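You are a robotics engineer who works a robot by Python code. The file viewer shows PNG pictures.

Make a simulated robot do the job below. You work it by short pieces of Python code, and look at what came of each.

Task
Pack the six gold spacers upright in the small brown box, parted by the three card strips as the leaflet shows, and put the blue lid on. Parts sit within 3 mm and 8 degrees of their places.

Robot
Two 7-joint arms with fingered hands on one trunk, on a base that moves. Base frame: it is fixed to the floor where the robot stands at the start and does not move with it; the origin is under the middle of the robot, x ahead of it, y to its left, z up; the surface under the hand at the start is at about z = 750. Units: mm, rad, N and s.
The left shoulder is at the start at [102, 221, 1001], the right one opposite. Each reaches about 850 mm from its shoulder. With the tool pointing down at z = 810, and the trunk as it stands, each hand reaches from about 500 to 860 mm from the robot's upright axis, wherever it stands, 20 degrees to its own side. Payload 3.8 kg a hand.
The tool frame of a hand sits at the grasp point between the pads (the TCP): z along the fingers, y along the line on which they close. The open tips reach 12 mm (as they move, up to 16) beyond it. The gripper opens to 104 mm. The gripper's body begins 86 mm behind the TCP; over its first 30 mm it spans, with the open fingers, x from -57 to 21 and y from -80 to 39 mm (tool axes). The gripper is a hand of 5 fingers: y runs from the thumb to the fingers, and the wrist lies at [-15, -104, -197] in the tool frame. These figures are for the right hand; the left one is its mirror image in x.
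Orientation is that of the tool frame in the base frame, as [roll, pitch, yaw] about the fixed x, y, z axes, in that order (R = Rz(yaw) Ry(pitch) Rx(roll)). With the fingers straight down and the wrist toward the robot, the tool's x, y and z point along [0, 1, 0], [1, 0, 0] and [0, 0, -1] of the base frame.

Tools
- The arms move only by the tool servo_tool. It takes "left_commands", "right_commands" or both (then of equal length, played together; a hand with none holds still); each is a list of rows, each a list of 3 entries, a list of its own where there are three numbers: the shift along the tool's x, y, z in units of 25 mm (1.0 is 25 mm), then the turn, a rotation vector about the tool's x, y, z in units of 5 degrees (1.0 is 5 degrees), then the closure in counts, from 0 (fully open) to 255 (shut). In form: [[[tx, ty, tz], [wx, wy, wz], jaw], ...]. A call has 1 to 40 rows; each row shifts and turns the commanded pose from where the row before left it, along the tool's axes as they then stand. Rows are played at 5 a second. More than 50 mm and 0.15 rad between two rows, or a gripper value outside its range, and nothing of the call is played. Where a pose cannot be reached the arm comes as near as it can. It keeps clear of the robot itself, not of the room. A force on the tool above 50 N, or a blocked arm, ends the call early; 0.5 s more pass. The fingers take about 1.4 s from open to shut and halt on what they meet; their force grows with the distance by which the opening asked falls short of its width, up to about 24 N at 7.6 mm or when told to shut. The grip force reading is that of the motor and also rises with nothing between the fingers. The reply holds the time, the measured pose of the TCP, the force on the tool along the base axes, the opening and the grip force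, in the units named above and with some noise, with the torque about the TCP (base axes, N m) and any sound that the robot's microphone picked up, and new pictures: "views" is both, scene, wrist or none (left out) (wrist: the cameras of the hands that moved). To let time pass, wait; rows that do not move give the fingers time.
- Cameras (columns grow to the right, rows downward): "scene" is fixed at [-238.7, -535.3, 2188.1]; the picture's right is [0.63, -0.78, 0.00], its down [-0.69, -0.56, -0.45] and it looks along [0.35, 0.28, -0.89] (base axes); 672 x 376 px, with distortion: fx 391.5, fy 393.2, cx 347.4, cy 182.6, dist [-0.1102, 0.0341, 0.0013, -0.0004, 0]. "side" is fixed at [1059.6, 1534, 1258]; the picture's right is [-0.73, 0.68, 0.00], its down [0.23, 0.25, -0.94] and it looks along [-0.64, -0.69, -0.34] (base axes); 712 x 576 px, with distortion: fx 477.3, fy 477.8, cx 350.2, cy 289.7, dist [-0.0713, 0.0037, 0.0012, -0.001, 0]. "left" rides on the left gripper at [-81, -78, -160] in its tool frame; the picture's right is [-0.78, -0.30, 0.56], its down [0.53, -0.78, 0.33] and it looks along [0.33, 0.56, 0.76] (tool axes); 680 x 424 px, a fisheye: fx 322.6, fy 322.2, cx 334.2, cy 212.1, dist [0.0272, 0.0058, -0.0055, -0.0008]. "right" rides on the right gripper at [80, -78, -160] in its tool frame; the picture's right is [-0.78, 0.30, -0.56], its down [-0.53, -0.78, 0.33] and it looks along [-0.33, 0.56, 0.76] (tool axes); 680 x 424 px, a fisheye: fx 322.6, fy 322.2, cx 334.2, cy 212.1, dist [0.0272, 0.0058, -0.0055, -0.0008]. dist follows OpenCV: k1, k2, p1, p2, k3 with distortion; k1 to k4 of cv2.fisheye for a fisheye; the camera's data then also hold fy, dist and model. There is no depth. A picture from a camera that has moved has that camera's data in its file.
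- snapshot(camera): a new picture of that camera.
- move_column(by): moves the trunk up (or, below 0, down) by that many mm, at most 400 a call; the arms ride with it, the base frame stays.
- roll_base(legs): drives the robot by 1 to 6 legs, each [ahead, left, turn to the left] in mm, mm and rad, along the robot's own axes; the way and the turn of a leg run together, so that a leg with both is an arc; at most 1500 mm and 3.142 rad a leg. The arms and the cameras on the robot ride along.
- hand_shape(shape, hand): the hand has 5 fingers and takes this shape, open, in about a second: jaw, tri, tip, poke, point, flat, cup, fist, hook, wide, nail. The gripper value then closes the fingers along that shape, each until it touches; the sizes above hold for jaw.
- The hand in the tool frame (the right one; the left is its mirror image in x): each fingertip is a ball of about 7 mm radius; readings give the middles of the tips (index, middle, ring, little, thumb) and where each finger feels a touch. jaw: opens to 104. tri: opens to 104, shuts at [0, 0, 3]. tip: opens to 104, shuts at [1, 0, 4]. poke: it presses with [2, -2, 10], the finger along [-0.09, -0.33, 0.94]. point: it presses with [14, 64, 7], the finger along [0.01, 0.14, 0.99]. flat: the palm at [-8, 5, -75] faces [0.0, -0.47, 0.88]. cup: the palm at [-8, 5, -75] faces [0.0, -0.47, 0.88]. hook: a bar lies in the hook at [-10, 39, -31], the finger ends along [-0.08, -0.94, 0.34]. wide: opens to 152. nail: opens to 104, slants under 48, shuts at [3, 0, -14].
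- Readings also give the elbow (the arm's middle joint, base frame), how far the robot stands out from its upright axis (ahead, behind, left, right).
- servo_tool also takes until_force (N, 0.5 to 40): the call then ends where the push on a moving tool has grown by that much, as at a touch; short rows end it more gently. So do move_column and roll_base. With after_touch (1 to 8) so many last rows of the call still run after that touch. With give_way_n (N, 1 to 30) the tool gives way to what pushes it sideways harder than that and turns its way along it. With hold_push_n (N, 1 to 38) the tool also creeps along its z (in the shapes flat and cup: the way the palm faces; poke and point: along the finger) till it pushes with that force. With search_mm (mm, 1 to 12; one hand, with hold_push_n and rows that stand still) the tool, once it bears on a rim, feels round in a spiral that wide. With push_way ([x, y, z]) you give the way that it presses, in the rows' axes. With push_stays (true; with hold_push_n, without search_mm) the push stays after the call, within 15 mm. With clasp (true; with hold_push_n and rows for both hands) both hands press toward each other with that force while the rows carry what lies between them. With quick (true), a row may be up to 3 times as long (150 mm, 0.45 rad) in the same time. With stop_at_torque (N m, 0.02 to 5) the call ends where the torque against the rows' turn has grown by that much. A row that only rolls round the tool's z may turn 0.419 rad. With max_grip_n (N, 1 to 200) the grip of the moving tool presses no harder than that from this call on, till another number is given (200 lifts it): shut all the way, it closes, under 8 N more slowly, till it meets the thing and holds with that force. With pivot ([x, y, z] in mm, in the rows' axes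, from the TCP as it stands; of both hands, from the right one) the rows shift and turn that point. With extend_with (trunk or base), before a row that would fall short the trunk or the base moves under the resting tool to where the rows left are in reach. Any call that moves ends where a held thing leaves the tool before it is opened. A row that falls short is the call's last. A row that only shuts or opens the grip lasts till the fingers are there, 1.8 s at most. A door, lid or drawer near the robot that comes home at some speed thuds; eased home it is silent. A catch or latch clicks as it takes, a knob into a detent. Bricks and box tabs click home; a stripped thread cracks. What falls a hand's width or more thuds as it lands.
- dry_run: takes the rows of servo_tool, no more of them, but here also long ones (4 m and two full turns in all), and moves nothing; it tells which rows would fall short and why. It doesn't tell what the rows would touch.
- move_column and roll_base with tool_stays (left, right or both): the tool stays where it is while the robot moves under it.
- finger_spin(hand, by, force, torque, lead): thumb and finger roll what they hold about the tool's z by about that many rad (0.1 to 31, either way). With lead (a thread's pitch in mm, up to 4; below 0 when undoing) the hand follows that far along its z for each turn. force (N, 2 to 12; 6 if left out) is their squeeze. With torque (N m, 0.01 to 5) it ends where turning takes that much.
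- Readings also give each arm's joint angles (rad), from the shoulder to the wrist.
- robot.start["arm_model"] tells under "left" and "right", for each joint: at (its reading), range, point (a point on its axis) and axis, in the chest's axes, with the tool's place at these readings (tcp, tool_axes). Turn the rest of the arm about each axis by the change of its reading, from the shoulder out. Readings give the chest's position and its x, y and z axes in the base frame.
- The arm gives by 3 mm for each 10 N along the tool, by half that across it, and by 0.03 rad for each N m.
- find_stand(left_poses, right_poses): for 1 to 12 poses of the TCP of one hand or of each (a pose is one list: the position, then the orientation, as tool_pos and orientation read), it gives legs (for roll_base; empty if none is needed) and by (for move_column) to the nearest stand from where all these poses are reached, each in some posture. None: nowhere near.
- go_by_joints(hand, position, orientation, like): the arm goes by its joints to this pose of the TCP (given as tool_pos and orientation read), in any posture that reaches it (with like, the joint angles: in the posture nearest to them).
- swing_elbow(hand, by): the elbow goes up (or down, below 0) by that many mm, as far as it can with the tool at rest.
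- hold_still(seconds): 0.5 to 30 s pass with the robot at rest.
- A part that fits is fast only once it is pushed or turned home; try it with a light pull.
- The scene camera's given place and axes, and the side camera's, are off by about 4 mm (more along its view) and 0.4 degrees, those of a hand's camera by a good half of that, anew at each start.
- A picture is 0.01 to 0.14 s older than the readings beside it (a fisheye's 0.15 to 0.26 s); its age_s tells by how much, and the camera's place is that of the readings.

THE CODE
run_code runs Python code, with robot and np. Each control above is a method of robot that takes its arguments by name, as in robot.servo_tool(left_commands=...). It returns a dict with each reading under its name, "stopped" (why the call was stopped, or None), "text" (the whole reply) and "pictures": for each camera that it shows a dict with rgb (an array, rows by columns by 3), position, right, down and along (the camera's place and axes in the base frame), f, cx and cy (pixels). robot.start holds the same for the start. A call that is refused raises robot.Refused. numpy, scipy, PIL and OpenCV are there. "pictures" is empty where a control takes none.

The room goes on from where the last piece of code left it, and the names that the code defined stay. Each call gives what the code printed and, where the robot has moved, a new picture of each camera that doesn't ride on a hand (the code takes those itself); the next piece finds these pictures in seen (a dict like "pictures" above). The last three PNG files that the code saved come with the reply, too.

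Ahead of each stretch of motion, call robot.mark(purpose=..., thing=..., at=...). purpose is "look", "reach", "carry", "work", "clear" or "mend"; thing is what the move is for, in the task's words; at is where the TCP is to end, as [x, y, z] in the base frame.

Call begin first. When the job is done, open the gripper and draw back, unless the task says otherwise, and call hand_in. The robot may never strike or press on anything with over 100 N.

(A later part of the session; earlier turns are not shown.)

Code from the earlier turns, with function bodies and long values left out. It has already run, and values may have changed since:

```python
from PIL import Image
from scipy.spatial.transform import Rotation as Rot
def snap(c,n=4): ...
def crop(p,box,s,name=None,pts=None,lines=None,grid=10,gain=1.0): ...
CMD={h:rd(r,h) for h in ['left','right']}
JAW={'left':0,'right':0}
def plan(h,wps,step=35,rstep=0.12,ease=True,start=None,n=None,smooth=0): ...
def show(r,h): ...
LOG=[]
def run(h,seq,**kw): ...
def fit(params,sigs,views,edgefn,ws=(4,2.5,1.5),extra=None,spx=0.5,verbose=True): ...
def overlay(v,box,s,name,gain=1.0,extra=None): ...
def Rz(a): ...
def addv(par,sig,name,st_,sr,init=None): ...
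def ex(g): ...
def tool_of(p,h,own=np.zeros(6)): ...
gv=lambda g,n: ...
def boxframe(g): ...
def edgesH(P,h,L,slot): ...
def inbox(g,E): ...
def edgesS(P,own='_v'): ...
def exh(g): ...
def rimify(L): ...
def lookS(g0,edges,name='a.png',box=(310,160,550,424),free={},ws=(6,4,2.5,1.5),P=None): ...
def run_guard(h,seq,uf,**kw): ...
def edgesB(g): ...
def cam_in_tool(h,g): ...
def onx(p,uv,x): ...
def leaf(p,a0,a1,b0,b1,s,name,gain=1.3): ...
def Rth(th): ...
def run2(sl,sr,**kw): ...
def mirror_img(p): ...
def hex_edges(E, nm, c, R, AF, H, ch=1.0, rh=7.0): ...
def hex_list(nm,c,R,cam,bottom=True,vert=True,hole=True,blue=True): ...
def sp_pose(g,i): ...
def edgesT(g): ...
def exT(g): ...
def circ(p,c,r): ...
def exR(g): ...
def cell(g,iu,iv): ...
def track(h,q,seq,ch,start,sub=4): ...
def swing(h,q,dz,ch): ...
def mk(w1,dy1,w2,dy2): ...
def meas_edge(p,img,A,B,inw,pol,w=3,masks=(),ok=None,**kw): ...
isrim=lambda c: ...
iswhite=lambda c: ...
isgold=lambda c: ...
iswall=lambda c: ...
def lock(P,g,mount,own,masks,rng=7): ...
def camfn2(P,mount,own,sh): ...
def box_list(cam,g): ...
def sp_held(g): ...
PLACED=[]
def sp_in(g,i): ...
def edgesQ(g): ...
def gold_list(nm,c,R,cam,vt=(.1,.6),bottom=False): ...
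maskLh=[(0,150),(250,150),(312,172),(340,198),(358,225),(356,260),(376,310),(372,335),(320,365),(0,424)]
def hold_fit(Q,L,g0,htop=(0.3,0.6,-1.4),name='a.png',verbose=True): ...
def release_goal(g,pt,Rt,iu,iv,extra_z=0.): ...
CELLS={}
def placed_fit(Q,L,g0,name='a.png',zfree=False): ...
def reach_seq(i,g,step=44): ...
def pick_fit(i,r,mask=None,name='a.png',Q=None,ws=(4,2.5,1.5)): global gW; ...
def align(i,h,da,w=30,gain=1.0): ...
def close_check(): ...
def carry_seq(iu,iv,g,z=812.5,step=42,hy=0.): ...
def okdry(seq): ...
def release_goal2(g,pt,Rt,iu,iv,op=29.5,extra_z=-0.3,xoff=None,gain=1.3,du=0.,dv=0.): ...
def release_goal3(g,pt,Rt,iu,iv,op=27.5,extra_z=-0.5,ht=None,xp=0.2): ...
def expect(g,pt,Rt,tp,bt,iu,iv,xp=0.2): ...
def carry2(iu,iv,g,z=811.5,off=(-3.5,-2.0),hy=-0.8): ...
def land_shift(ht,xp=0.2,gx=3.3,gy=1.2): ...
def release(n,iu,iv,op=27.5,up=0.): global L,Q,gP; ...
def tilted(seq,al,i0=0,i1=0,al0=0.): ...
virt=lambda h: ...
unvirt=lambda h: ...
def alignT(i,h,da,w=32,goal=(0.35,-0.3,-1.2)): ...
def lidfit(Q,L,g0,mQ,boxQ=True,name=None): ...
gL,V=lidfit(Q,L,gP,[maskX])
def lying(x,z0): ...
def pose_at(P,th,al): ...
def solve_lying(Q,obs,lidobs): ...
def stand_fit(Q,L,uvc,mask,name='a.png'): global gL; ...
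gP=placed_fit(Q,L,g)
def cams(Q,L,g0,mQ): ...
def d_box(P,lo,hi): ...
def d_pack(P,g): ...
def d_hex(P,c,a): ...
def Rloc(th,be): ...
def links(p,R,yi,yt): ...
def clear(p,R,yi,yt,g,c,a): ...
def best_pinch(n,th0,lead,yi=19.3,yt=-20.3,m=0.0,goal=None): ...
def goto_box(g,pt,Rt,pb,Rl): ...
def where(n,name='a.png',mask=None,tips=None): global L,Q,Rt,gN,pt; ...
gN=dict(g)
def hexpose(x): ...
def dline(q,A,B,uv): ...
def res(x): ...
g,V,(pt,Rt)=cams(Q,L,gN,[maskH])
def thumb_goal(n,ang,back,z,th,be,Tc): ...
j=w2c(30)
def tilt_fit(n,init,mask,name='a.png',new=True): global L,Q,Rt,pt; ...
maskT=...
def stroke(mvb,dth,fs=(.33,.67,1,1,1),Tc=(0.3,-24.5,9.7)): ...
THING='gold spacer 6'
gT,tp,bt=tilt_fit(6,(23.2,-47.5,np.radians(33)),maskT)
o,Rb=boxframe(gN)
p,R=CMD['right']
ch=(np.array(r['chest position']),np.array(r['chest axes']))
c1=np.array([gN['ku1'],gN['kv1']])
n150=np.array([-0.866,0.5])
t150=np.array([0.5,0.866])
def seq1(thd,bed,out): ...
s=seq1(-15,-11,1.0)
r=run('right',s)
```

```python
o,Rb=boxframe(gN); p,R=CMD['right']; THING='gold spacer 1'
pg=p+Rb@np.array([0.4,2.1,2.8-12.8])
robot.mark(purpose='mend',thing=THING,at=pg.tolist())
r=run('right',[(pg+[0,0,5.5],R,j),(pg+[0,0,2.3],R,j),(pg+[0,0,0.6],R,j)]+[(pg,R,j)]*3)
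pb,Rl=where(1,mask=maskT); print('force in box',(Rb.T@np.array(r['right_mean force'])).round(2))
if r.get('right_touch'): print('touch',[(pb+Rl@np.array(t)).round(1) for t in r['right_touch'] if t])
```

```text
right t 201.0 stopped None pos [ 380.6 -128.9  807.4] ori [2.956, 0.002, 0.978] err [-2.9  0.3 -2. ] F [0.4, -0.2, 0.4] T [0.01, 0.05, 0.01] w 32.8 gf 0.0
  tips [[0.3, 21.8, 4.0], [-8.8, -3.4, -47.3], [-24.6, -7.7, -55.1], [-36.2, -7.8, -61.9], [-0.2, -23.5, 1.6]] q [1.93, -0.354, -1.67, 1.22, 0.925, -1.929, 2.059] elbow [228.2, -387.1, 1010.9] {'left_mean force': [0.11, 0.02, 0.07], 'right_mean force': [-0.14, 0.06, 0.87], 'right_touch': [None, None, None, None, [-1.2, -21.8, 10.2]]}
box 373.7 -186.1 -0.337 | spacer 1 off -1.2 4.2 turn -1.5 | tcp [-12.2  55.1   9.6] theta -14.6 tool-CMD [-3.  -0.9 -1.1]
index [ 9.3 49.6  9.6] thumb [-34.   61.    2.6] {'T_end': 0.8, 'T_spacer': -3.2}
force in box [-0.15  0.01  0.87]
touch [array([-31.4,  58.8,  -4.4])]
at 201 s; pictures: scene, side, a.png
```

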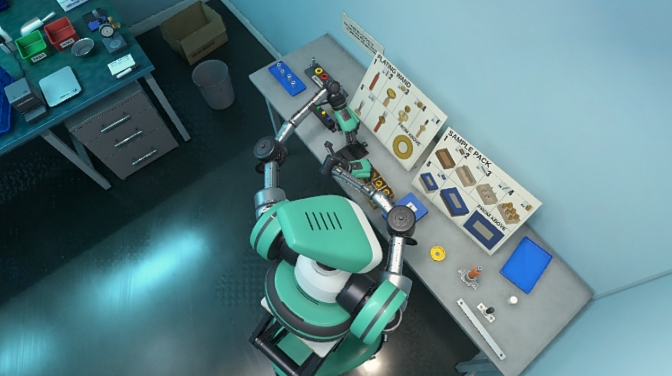

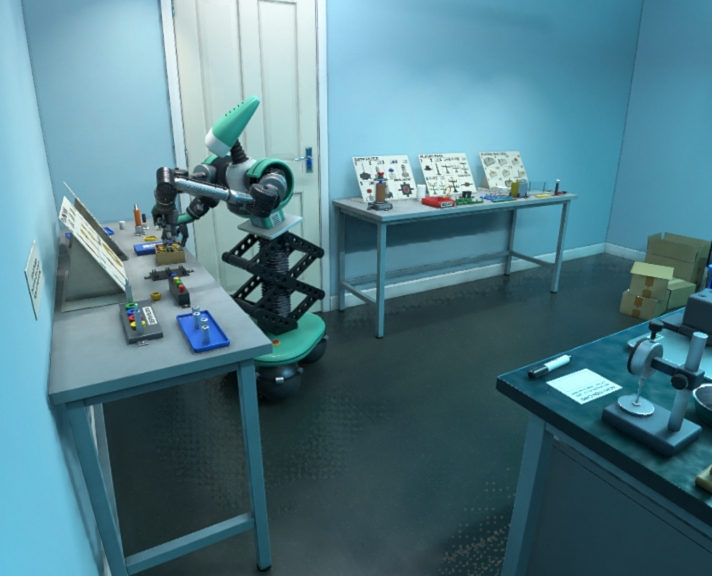

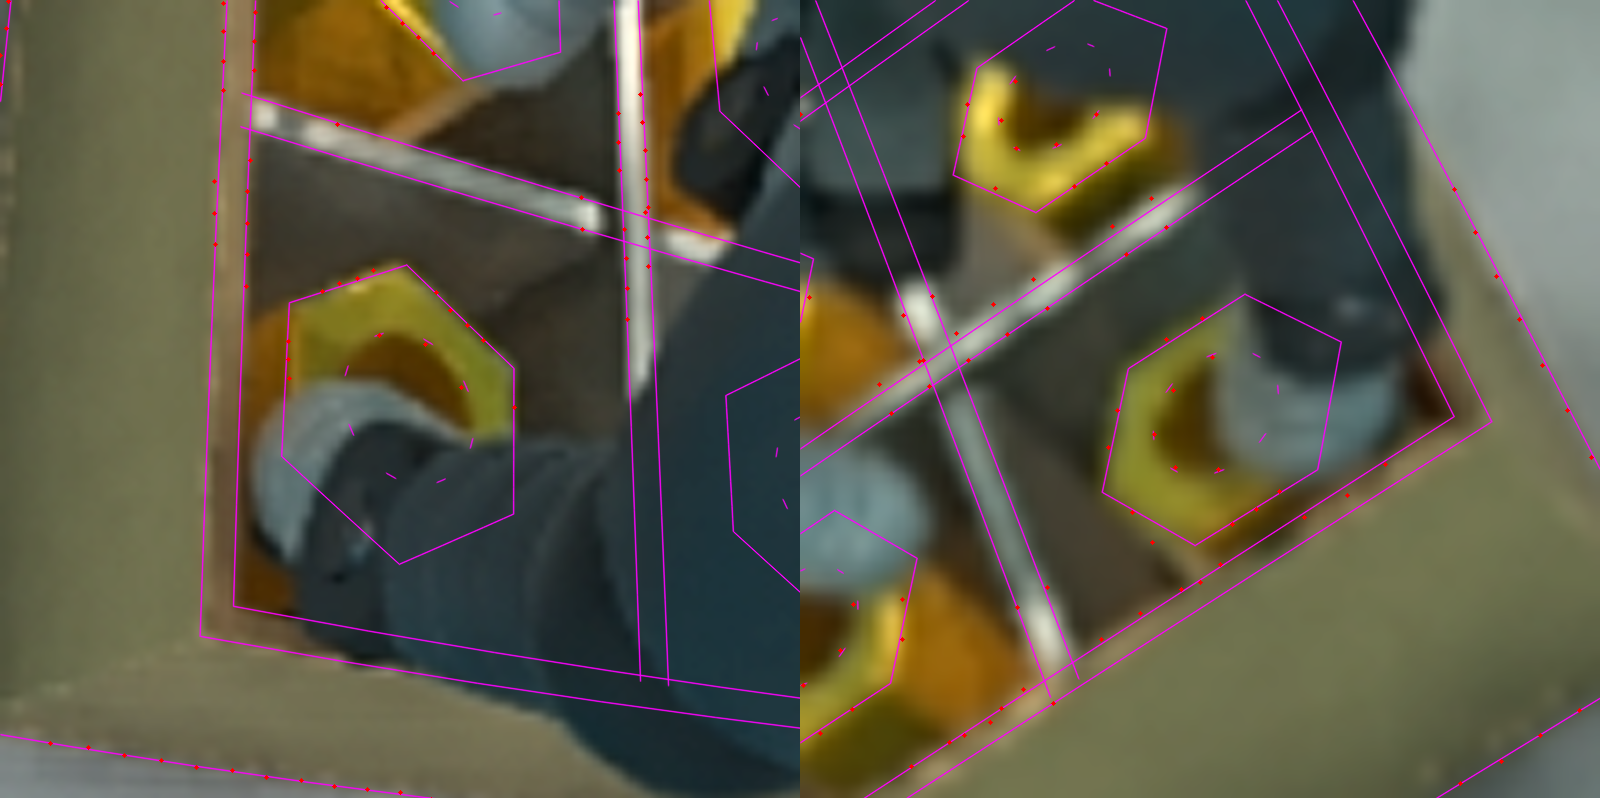

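```python
o,Rb=boxframe(gN); p,R=CMD['right']; Tc=np.array([0,-23.5,2.8]); R2=R@Rot.from_rotvec([np.radians(-1.5),0,0]).as_matrix(); p2=p+R@Tc-R2@Tc+[0,0,-1.7]
mv=Rb@np.array([1.3,-4.4,0])
s=[(p2,R2,j)]+[(p2+mv*f,R2,j) for f in (.2,.45,.72,1,1,1,1)]
assert okdry(s)
robot.mark(purpose='mend',thing=THING,at=s[-1][0].tolist())
r=run('right',s); print('force in box',(Rb.T@np.array(r['right_mean force'])).round(2))
gT,tp,bt=tilt_fit(1,(-23.8,48,np.radians(30)),maskT)
```

```text
right t 202.6 stopped None pos [ 380.7 -133.4  807.9] ori [2.929, 0.002, 0.978] err [-2.4  0.3 -0.4] F [-0.4, 1.3, 3.2] T [0.07, 0.04, -0.03] w 29.9 gf 0.2
  tips [[0.3, 21.8, 4.0], [-8.8, -3.4, -47.3], [-24.6, -7.7, -55.1], [-36.2, -7.8, -61.9], [-0.2, -22.1, 2.6]] q [1.932, -0.347, -1.681, 1.241, 0.913, -1.939, 2.072] elbow [228.0, -390.9, 1014.1] {'left_mean force': [-0.11, 0.22, -0.27], 'right_mean force': [-0.33, 1.37, 3.15], 'right_touch': [None, None, None, None, [0.4, -21.3, 10.1]]}
force in box [-0.76  1.18  3.15]
top [-22.1  48.6  -1.4] foot [-22.1  48.4 -40.5] tilt [-0.2 -0.1] turn 1.2 tcp [-10.4  51.4   9.6] strips 0.6 0.008 -24.1 21.8
at 203 s; pictures: scene, side, a.png
```

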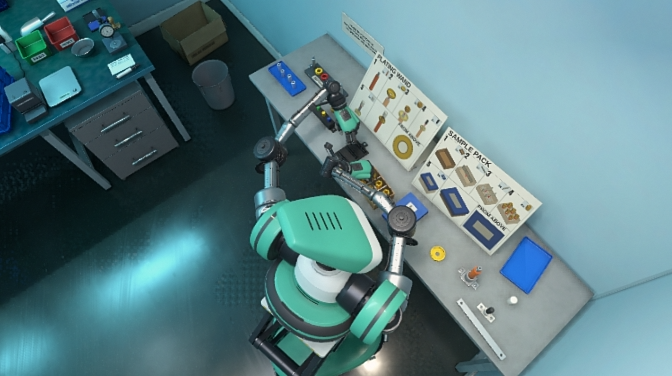

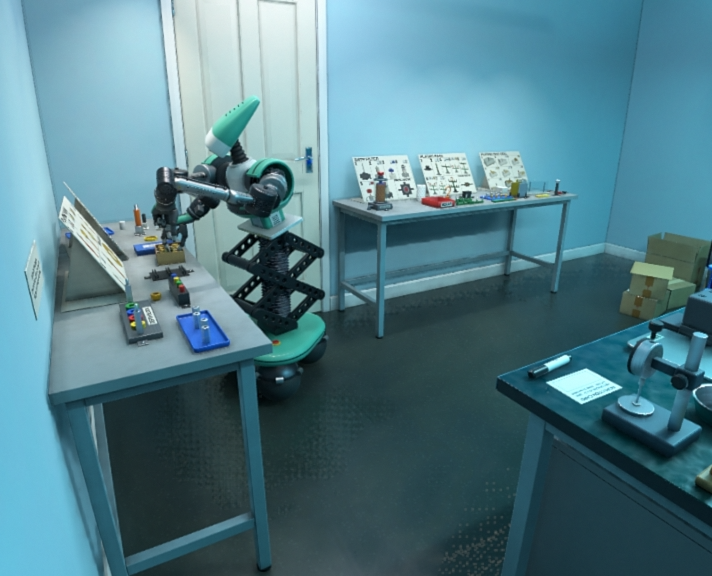

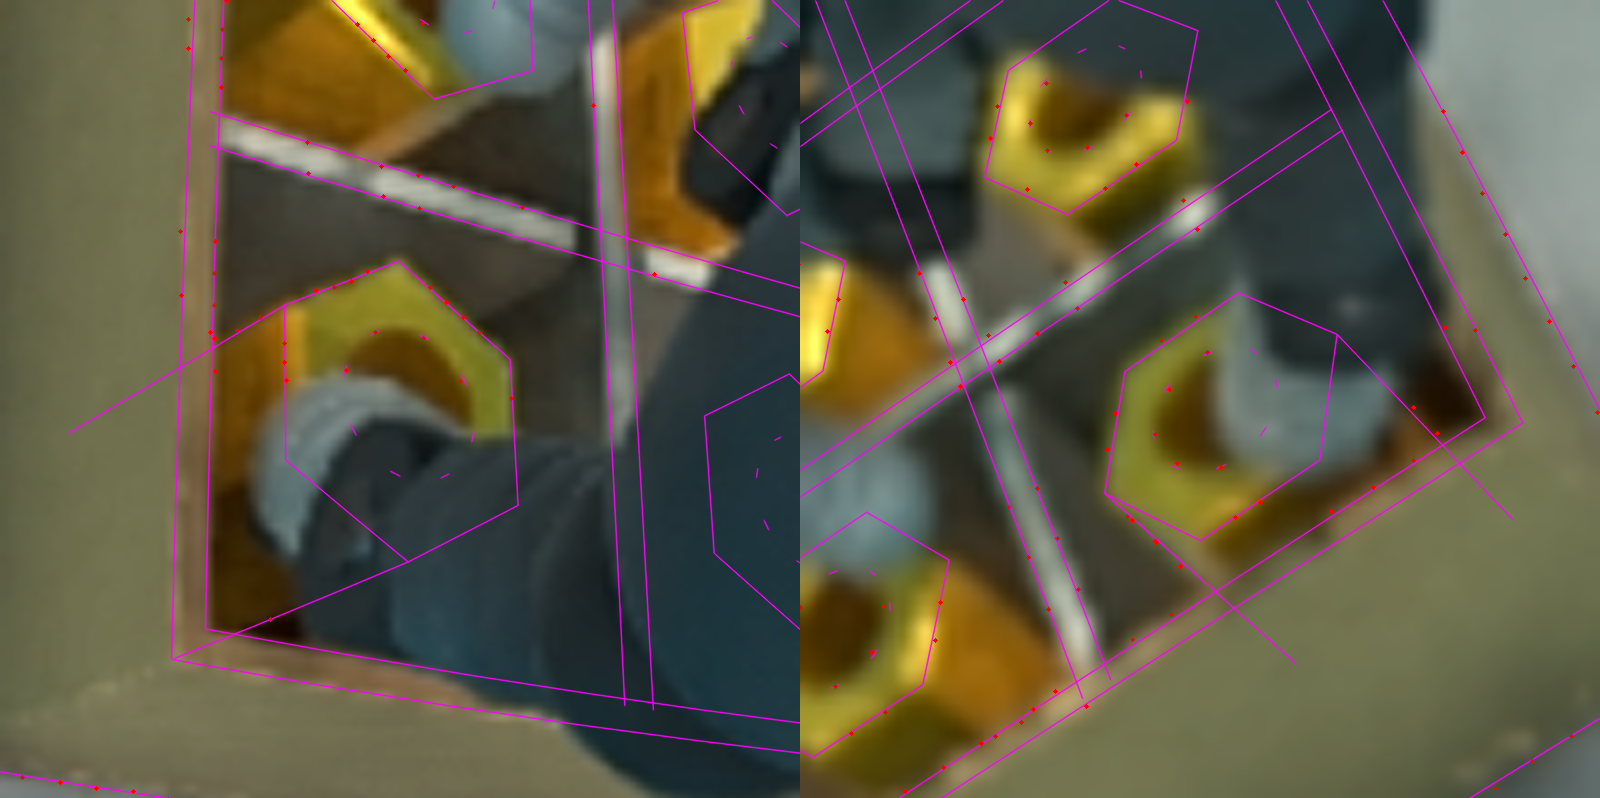

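```python
r=stroke((-1.2,-2.3,-0.2),0.)
gT,tp,bt=tilt_fit(1,(-22.7,46.8,np.radians(31)),maskT)
```

```text
right t 204.1 stopped None pos [ 378.4 -134.1  805.9] ori [2.928, 0.003, 0.976] err [-2.8  1.4 -2.2] F [0.1, 0.6, 0.5] T [0.04, 0.05, -0.02] w 30.9 gf 0.0
  tips [[0.3, 21.8, 4.0], [-8.8, -3.4, -47.3], [-24.6, -7.7, -55.1], [-36.2, -7.8, -61.9], [-0.7, -23.8, 3.1]] q [1.93, -0.346, -1.682, 1.251, 0.913, -1.946, 2.077] elbow [229.3, -393.2, 1009.0] {'left_mean force': [-0.09, -0.15, -0.12], 'right_mean force': [0.04, 0.54, 0.43], 'right_touch': [None, None, None, None, [-2.0, -20.6, 8.9]]}
force in box [-0.14  0.52  0.43]
top [-21.9  47.9  -1.5] foot [-21.8  47.6 -40.6] tilt [-0.5 -0.2] turn 1.3 tcp [-12.   49.7   8.6] strips 0.6 0.007 -24.1 21.9
at 204 s; pictures: scene, side, a.png
```

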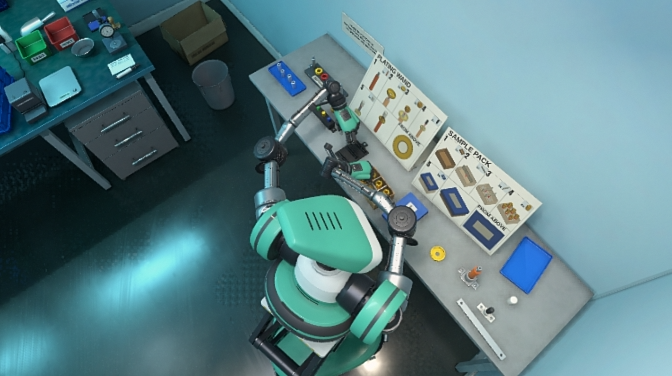

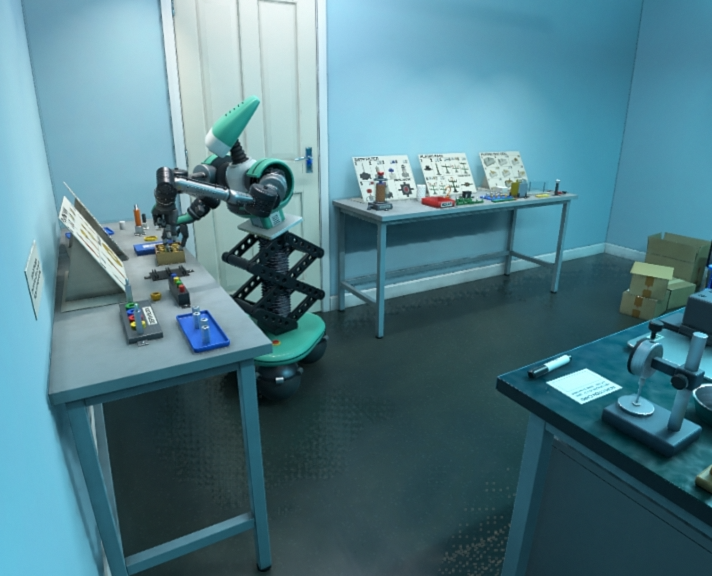

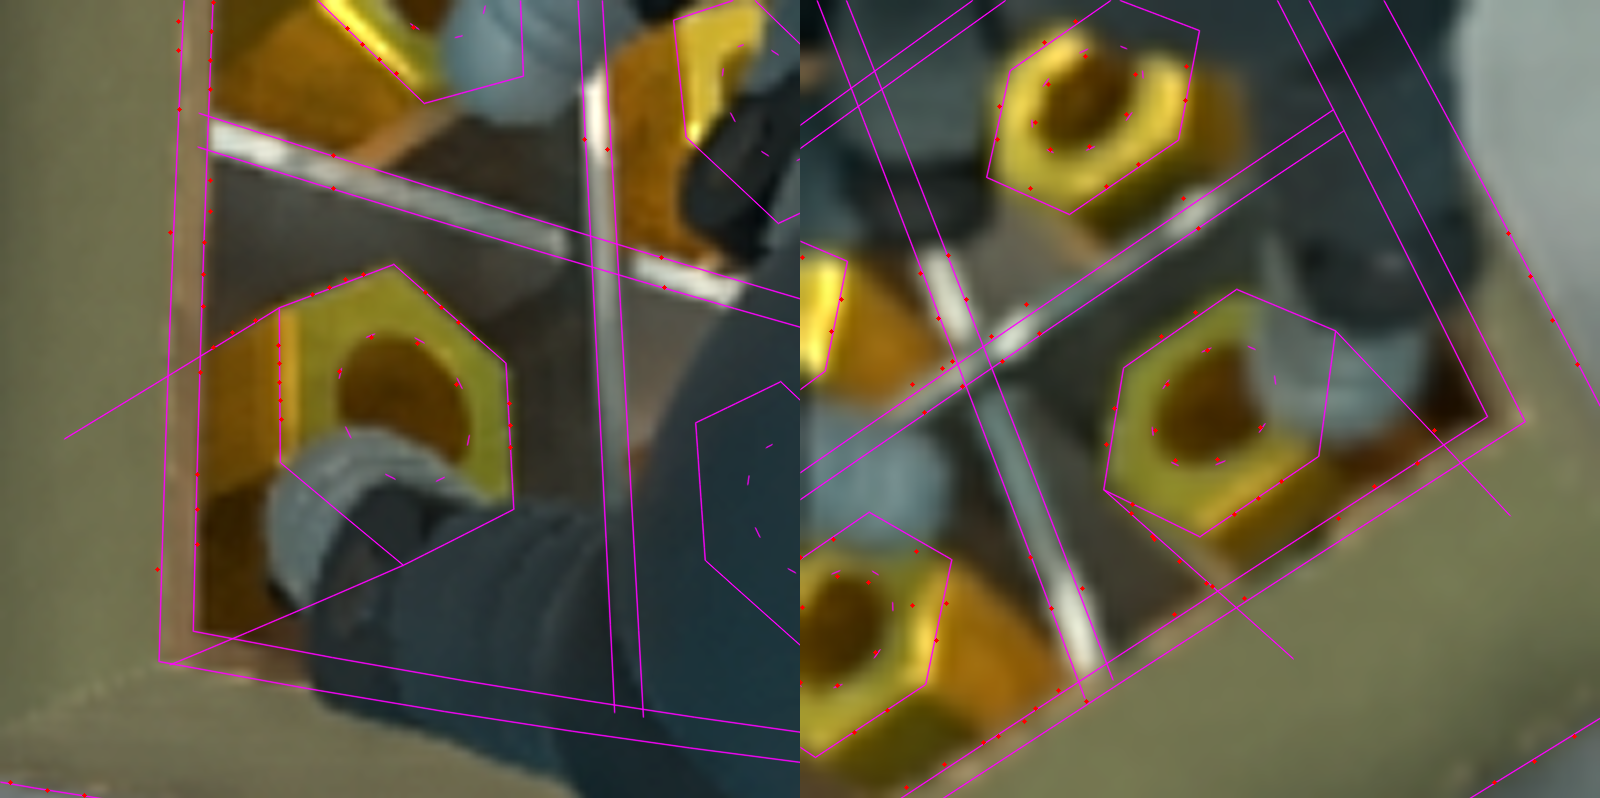

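```python
p,R=CMD['right']; o,Rb=boxframe(gN); back=Rb@np.array([-0.6,0.4,0])
s=[(p+back+[0,0,z],R,j) for z in (3,9,20)]
pw=np.array([378,-275,868.]); Rw=Rth(0.35)
s+=plan('right',[((380,-175,858),None,None),(pw,Rw,None)][1:],step=35,rstep=0.14,start=s[-1][:2]); s+=[s[-1]]
assert okdry(s)
robot.mark(purpose='reach',thing='blue lid',at=[368,-344,770])
r=run('right',s)
Qa=snap('right',12); La=snap('left',12)
g=dict(gP); g.update(ku1=-21.9,kv1=48.2,ka1=np.radians(31),bx=373.9,by=-185.6)
gP=placed_fit(Qa,La,g,zfree=True)
```

```text
right t 206.8 stopped None pos [ 375.8 -273.1  866.8] ori [-3.139, -0.004, 1.922] err [-2.2  1.9 -1.2] F [-0.1, 0.4, -0.6] T [-0.01, -0.01, 0.01] w 30.0 gf 0.0
  tips [[0.3, 21.8, 4.0], [-8.8, -3.4, -47.3], [-24.6, -7.7, -55.1], [-36.2, -7.8, -61.9], [0.1, -22.9, 2.6]] q [1.988, 0.548, -1.48, 2.025, 1.119, -1.384, 1.162] elbow [228.8, -645.2, 1031.6] {}
bx 373.9(0.9)  by -185.9(0.9)  ba -0.321(0.002)  Lu 0.5(0.1)  La 0.006(0.004)  Cv -23.7(0.2)  Dv 22.9(0.2)  Ca 0.002(0.005)  Da -0.005(0.006)  kz -2.0(0.2)  ku1 -21.7(0.2)  kv1 48.3(0.2)  ka1 0.539(0.040)  ku2 -22.2(0.1)  kv2 1.9(0.2)  ka2 0.516(0.040)  ku3 -24.5(0.2)  kv3 -45.2(0.2)  ka3 0.604(0.033)  ku4 23.0(0.2)  kv4 44.9(0.2)  ka4 0.542(0.046)  ku5 22.8(0.2)  kv5 0.5(0.2)  ka5 0.521(0.045)  ku6 24.7(0.2)  kv6 -48.0(0.2)  ka6 0.582(0.046)
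1 (-1, 1) off 1.9 1.3 turn 0.9
2 (-1, 0) off 1.4 1.9 turn -0.4
3 (-1, -1) off -0.9 1.8 turn 4.6
4 (1, 1) off -0.6 -2.1 turn 1.1
5 (1, 0) off -0.8 0.5 turn -0.1
6 (1, -1) off 1.1 -1.0 turn 3.3
at 207 s; pictures: scene, side, a.png
```

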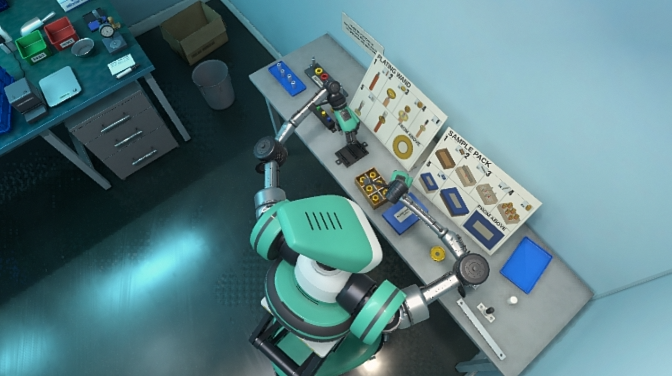

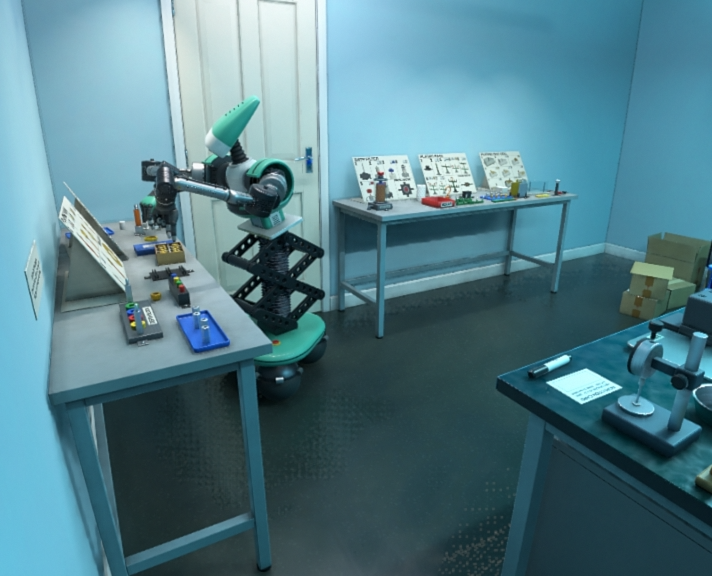

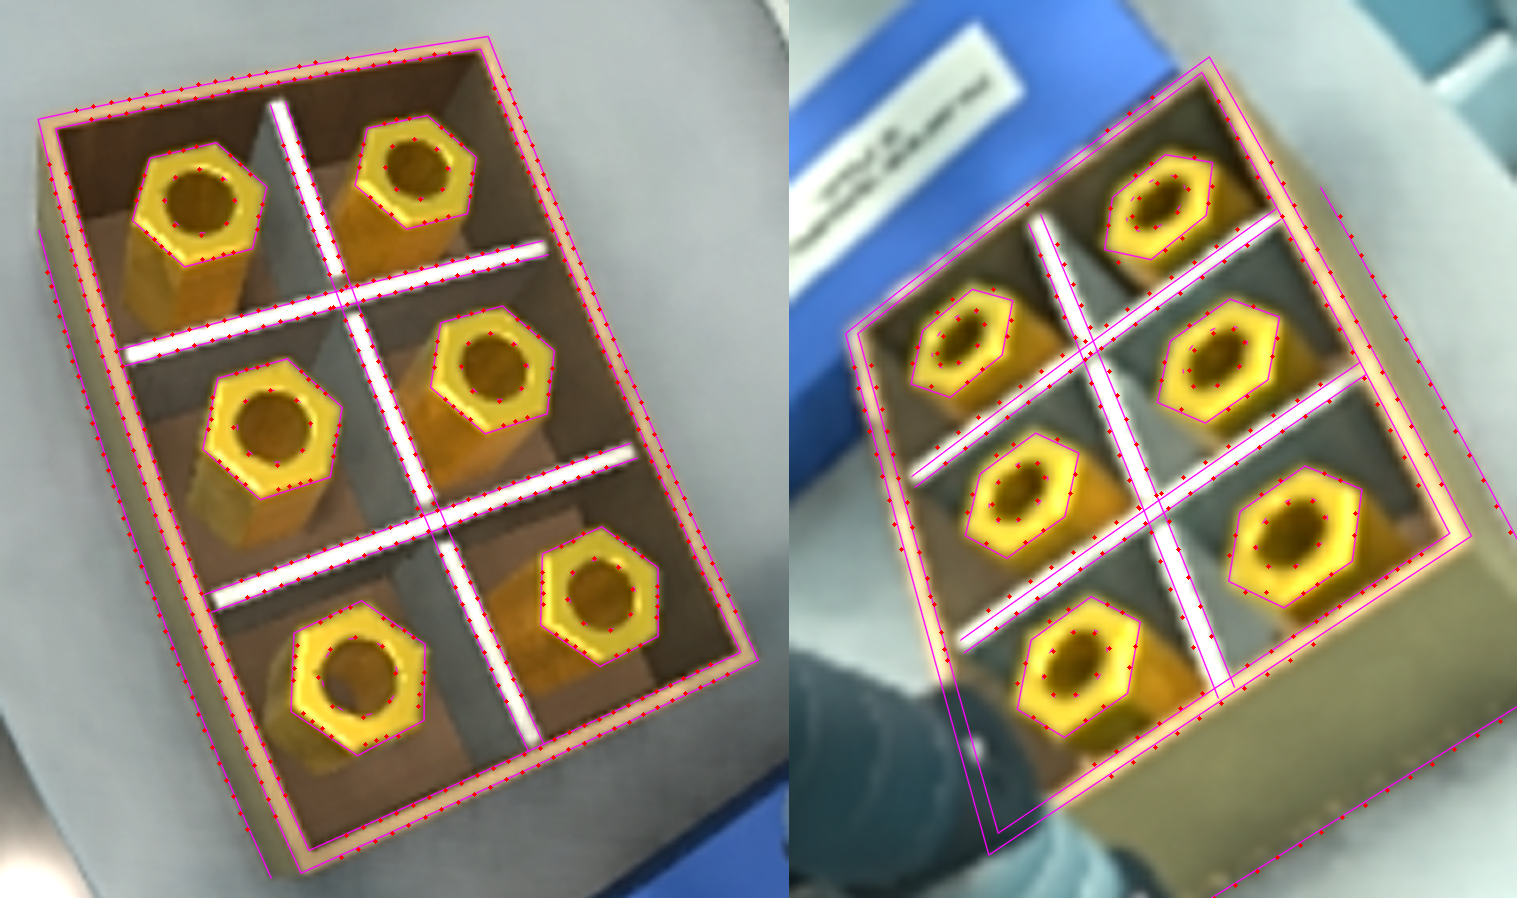

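```python
robot.mark(purpose='reach',thing='blue lid',at=[368,-344,762])
r=robot.hand_shape(shape='wide',hand='right'); LOG.append(r); JAW['right']=0; show(r,'right')
w2w=lambda w:float(np.clip(255*(1-w/152),0,255))
gL.update(bx=gP['bx'],by=gP['by'],ba=gP['ba'])
THL=gL['la']+np.pi/2; pl=np.array([gL['lx']+1.5,gL['ly']-2.5,797.])
s=plan('right',[(pl+[0,0,35],Rth(THL),w2w(122)),(pl,None,w2w(118))],step=30,rstep=0.14); s+=[s[-1]]*2
assert okdry(s)
r=run('right',s)
Q=snap('right',8); L=snap('left',8)
Image.fromarray(Q['rgb'].astype(np.uint8)).resize((1700,1060),Image.LANCZOS).save('a.png'); crop(L,(230,20,400,200),6,'b.png')
```

```text
right t 207.7 stopped None pos [ 376.  -273.1  866.6] ori [-3.138, -0.005, 1.918] err [-2.   1.9 -1.4] F [0.4, 0.2, -0.6] T [0.02, 0.01, 0.02] w 148.4 gf 0.1
  tips [[4.6, 81.4, -13.5], [-12.8, 77.1, -10.2], [-29.9, 75.5, -11.9], [-46.0, 69.9, -29.1], [-1.2, -82.2, -13.0]] q [1.988, 0.548, -1.482, 2.023, 1.119, -1.386, 1.164] elbow [228.8, -645.2, 1031.6] {}
right t 210.7 stopped None pos [ 368.3 -345.9  795.4] ori [3.141, -0.001, 2.917] err [-1.4  0.9 -1.6] F [0.3, 0.1, -1.1] T [0.0, -0.03, 0.01] w 117.6 gf 0.1
  tips [[6.3, 65.1, -2.8], [-10.8, 67.0, -0.2], [-27.3, 66.0, -3.9], [-43.3, 64.0, -23.3], [0.5, -66.0, -2.5]] q [1.758, 0.864, -1.44, 1.934, 1.7, -1.007, -0.344] elbow [175.0, -725.1, 979.1] {'left_mean force': [-0.21, 0.4, 0.34], 'right_mean force': [-0.01, 0.43, 0.43]}
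at 211 s; pictures: scene, side, a.png, b.png
```

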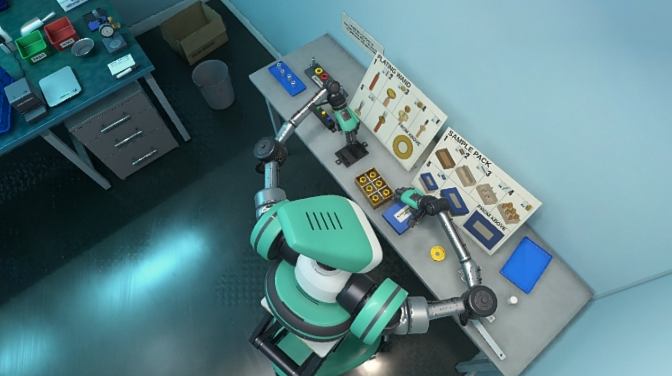

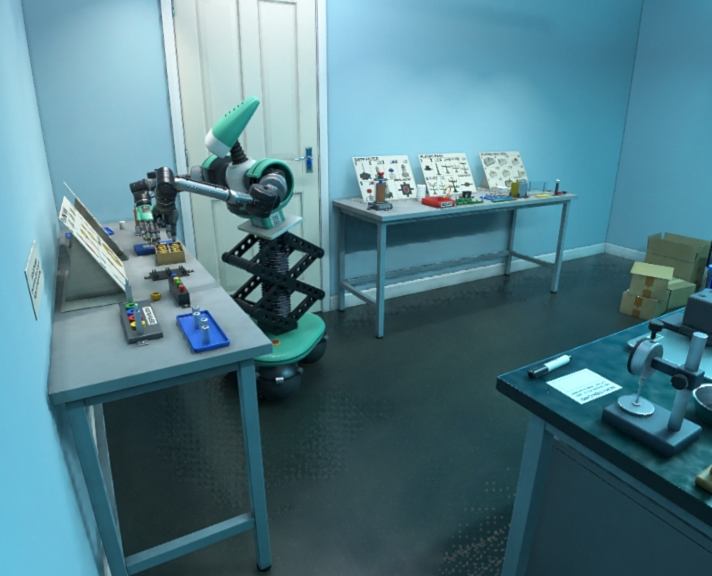

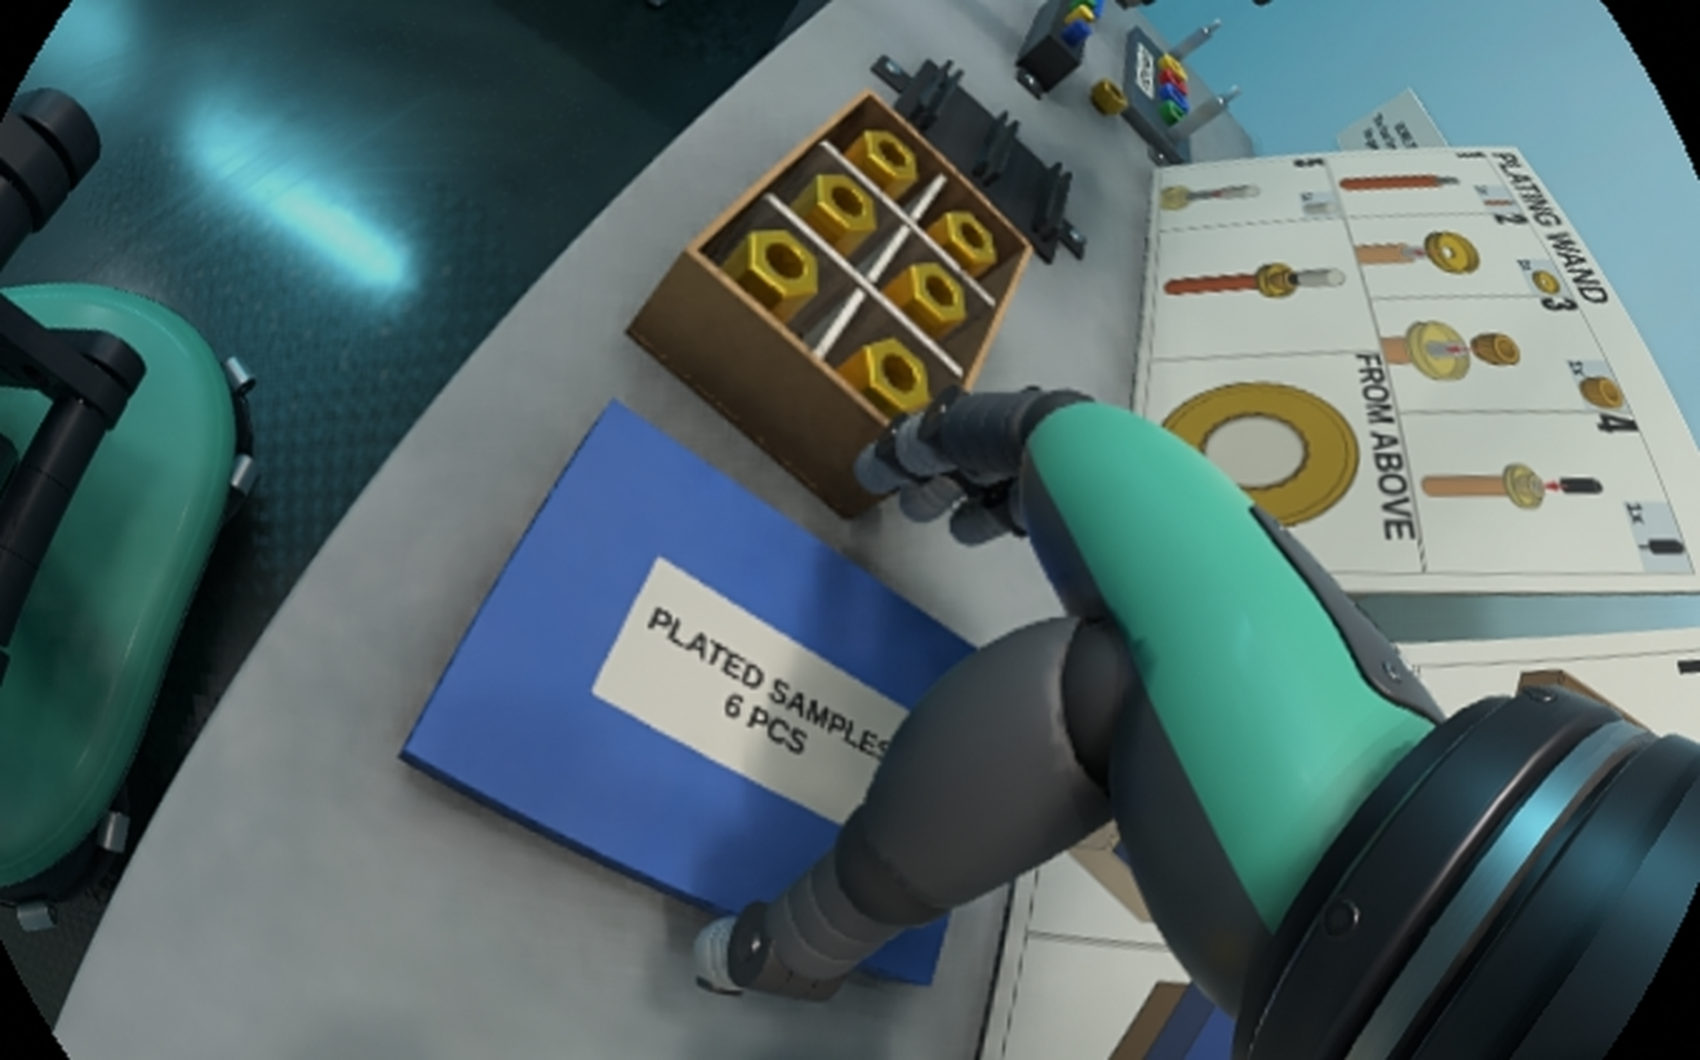

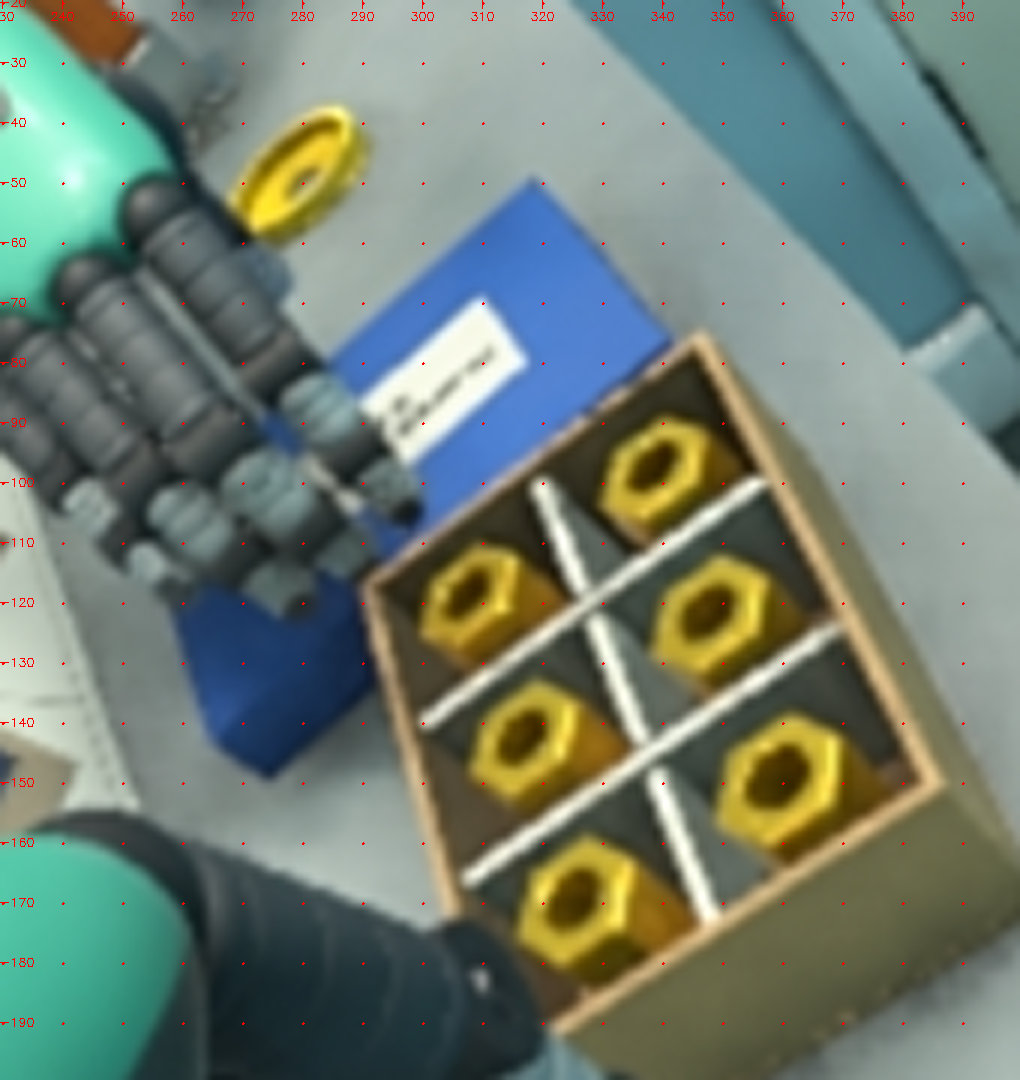

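```python
maskW=[(340,180),(355,160),(410,150),(680,150),(680,424),(480,424),(447,335),(380,372),(338,405),(275,402),(272,368),(300,352),(330,335),(345,300),(375,260),(405,243),(385,222),(355,212)]
def lid_tool(Q,L,g0,name='a.png'):
    par={k:v for k,v in g0.items() if k[0]!='q'}; sg=dict(bx=1.5,by=1.5,ba=.015,lx=3,ly=3,la=.03,lz=0.7)
    addv(par,sg,'_v',1.5,.0015); addv(par,sg,'_w',1.5,.0015); V=[]
    LE=[('lo_'+k,dict(pol=0)) for k in ['far','right','near','left']]
    for P,m,own,mk_ in [(Q,'mR','_v',[maskW]),(L,'mL','_w',[maskLh])]:
        sh=lock(P,par,m,own,mk_,rng=9); V.append(dict(p=P,cam=camfn2(P,m,own,sh),masks=mk_,edges=box_list(P['position'],par)+(LE if m=='mR' else []),sh=sh))
    g=fit(par,sg,V,edgesQ,ws=(4,2.5,1.5))
    pt,Rt=tool_of(Q,'right',gv(g,'_v')+np.r_[V[0]['sh'],0,0,0])
    print('lid top in tool',(Rt.T@(np.array([g['lx'],g['ly'],g['lz']])-pt)).round(1),'long axis in tool',(Rt.T@np.array([np.cos(g['la']),np.sin(g['la']),0])).round(3),'tool-CMD',(pt-CMD['right'][0]).round(1))
    overlay(V[0],(140,20,440,410),2.7,name,1.3); return g,pt,Rt
g=dict(gP); g.update(lx=gL['lx'],ly=gL['ly'],la=gL['la'],lz=775.9)
gL,pt,Rt=lid_tool(Q,L,g)
o,Rb=boxframe(gL); print('box corner in tool',[(Rt.T@(o+Rb@np.array([u,-71.7,0])-pt)).round(1) for u in (48.3,0)])
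```

```text
bx 374.0(0.9)  by -185.7(0.9)  ba -0.333(0.002)  lx 366.5(0.9)  ly -346.1(0.9)  la -0.227(0.003)  lz 775.8(0.4)
lid top in tool [-0.1 -2.8 21.3] long axis in tool [-1.    -0.004  0.   ] tool-CMD [-2.8  3.4  0.2]
box corner in tool [array([-12.1,  78.7,  -1.6]), array([35.9, 84.1, -1.6])]
at 211 s; pictures: a.png
```

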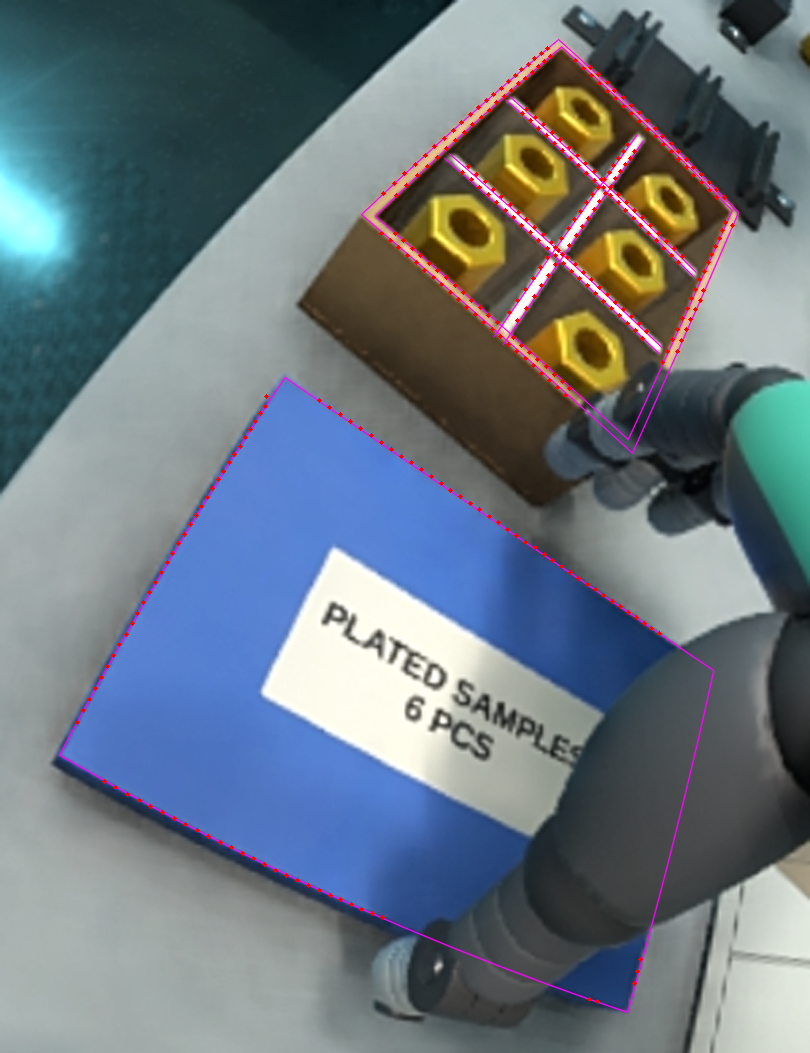

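```python
p,R=CMD['right']; pg=p+R@np.array([-0.1,-3.0,29.4]); Rg=R@Rot.from_rotvec([0,0,0.004]).as_matrix()
s=[(pg+[0,0,z],Rg,w2w(w)) for z,w in [(22,113.5),(13,113.5),(5,113.5),(1,113.5),(0,113.5),(0,113.5)]]
assert okdry(s)
robot.mark(purpose='reach',thing='blue lid',at=pg.tolist())
r=run('right',s); print(r.get('right_touch'))
if not r['stopped'] and np.linalg.norm(r['right_ft_force'])<3.5:
    r=run('right',[(pg,Rg,255)]*3,max_grip_n=12)
Q=snap('right',8); L=snap('left',8)
g2,pt,Rt=lid_tool(Q,L,gL)
```

```text
right t 212.0 stopped None pos [ 366.1 -348.9  762.8] ori [3.14, -0.002, 2.911] err [-3.1  0.8 -4.8] F [-0.2, -1.0, 0.4] T [-0.03, 0.0, 0.01] w 115.3 gf 0.1
  tips [[6.0, 62.9, 0.0], [-11.4, 63.4, 1.0], [-27.5, 65.8, -2.2], [-42.9, 62.3, -23.6], [0.0, -63.8, -0.5]] q [1.7, 0.876, -1.464, 1.937, 1.649, -0.956, -0.356] elbow [171.5, -726.6, 964.4] {}
None
right t 213.6 stopped None pos [ 367.7 -348.6  764.9] ori [3.138, -0.002, 2.913] err [-1.5  1.1 -2.7] F [0.7, 0.7, 1.5] T [0.04, 0.05, 0.01] w 106.9 gf 11.9
  tips [[6.1, 58.4, 2.3], [-10.5, 57.9, 4.1], [-27.7, 56.6, -0.4], [-43.9, 54.5, -18.5], [1.4, -60.1, 1.1]] q [1.7, 0.876, -1.463, 1.936, 1.653, -0.956, -0.358] elbow [171.5, -726.6, 964.4] {'left_mean force': [-0.15, -0.06, 0.07], 'right_mean force': [0.13, 0.42, 0.74], 'right_touch': [[5.9, 52.1, -7.5], [-11.4, 52.6, 4.7], [-28.5, 51.9, -1.7], None, [1.5, -53.8, -6.5]]}
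bx 374.0(0.9)  by -185.4(0.9)  ba -0.334(0.002)  lx 364.9(0.9)  ly -348.0(0.9)  la -0.234(0.003)  lz 776.1(0.3)
lid top in tool [  0.9  -1.8 -10.2] long axis in tool [-1.    -0.004 -0.003] tool-CMD [-3.   3.2 -1.7]
at 214 s; pictures: scene, side, a.png
```

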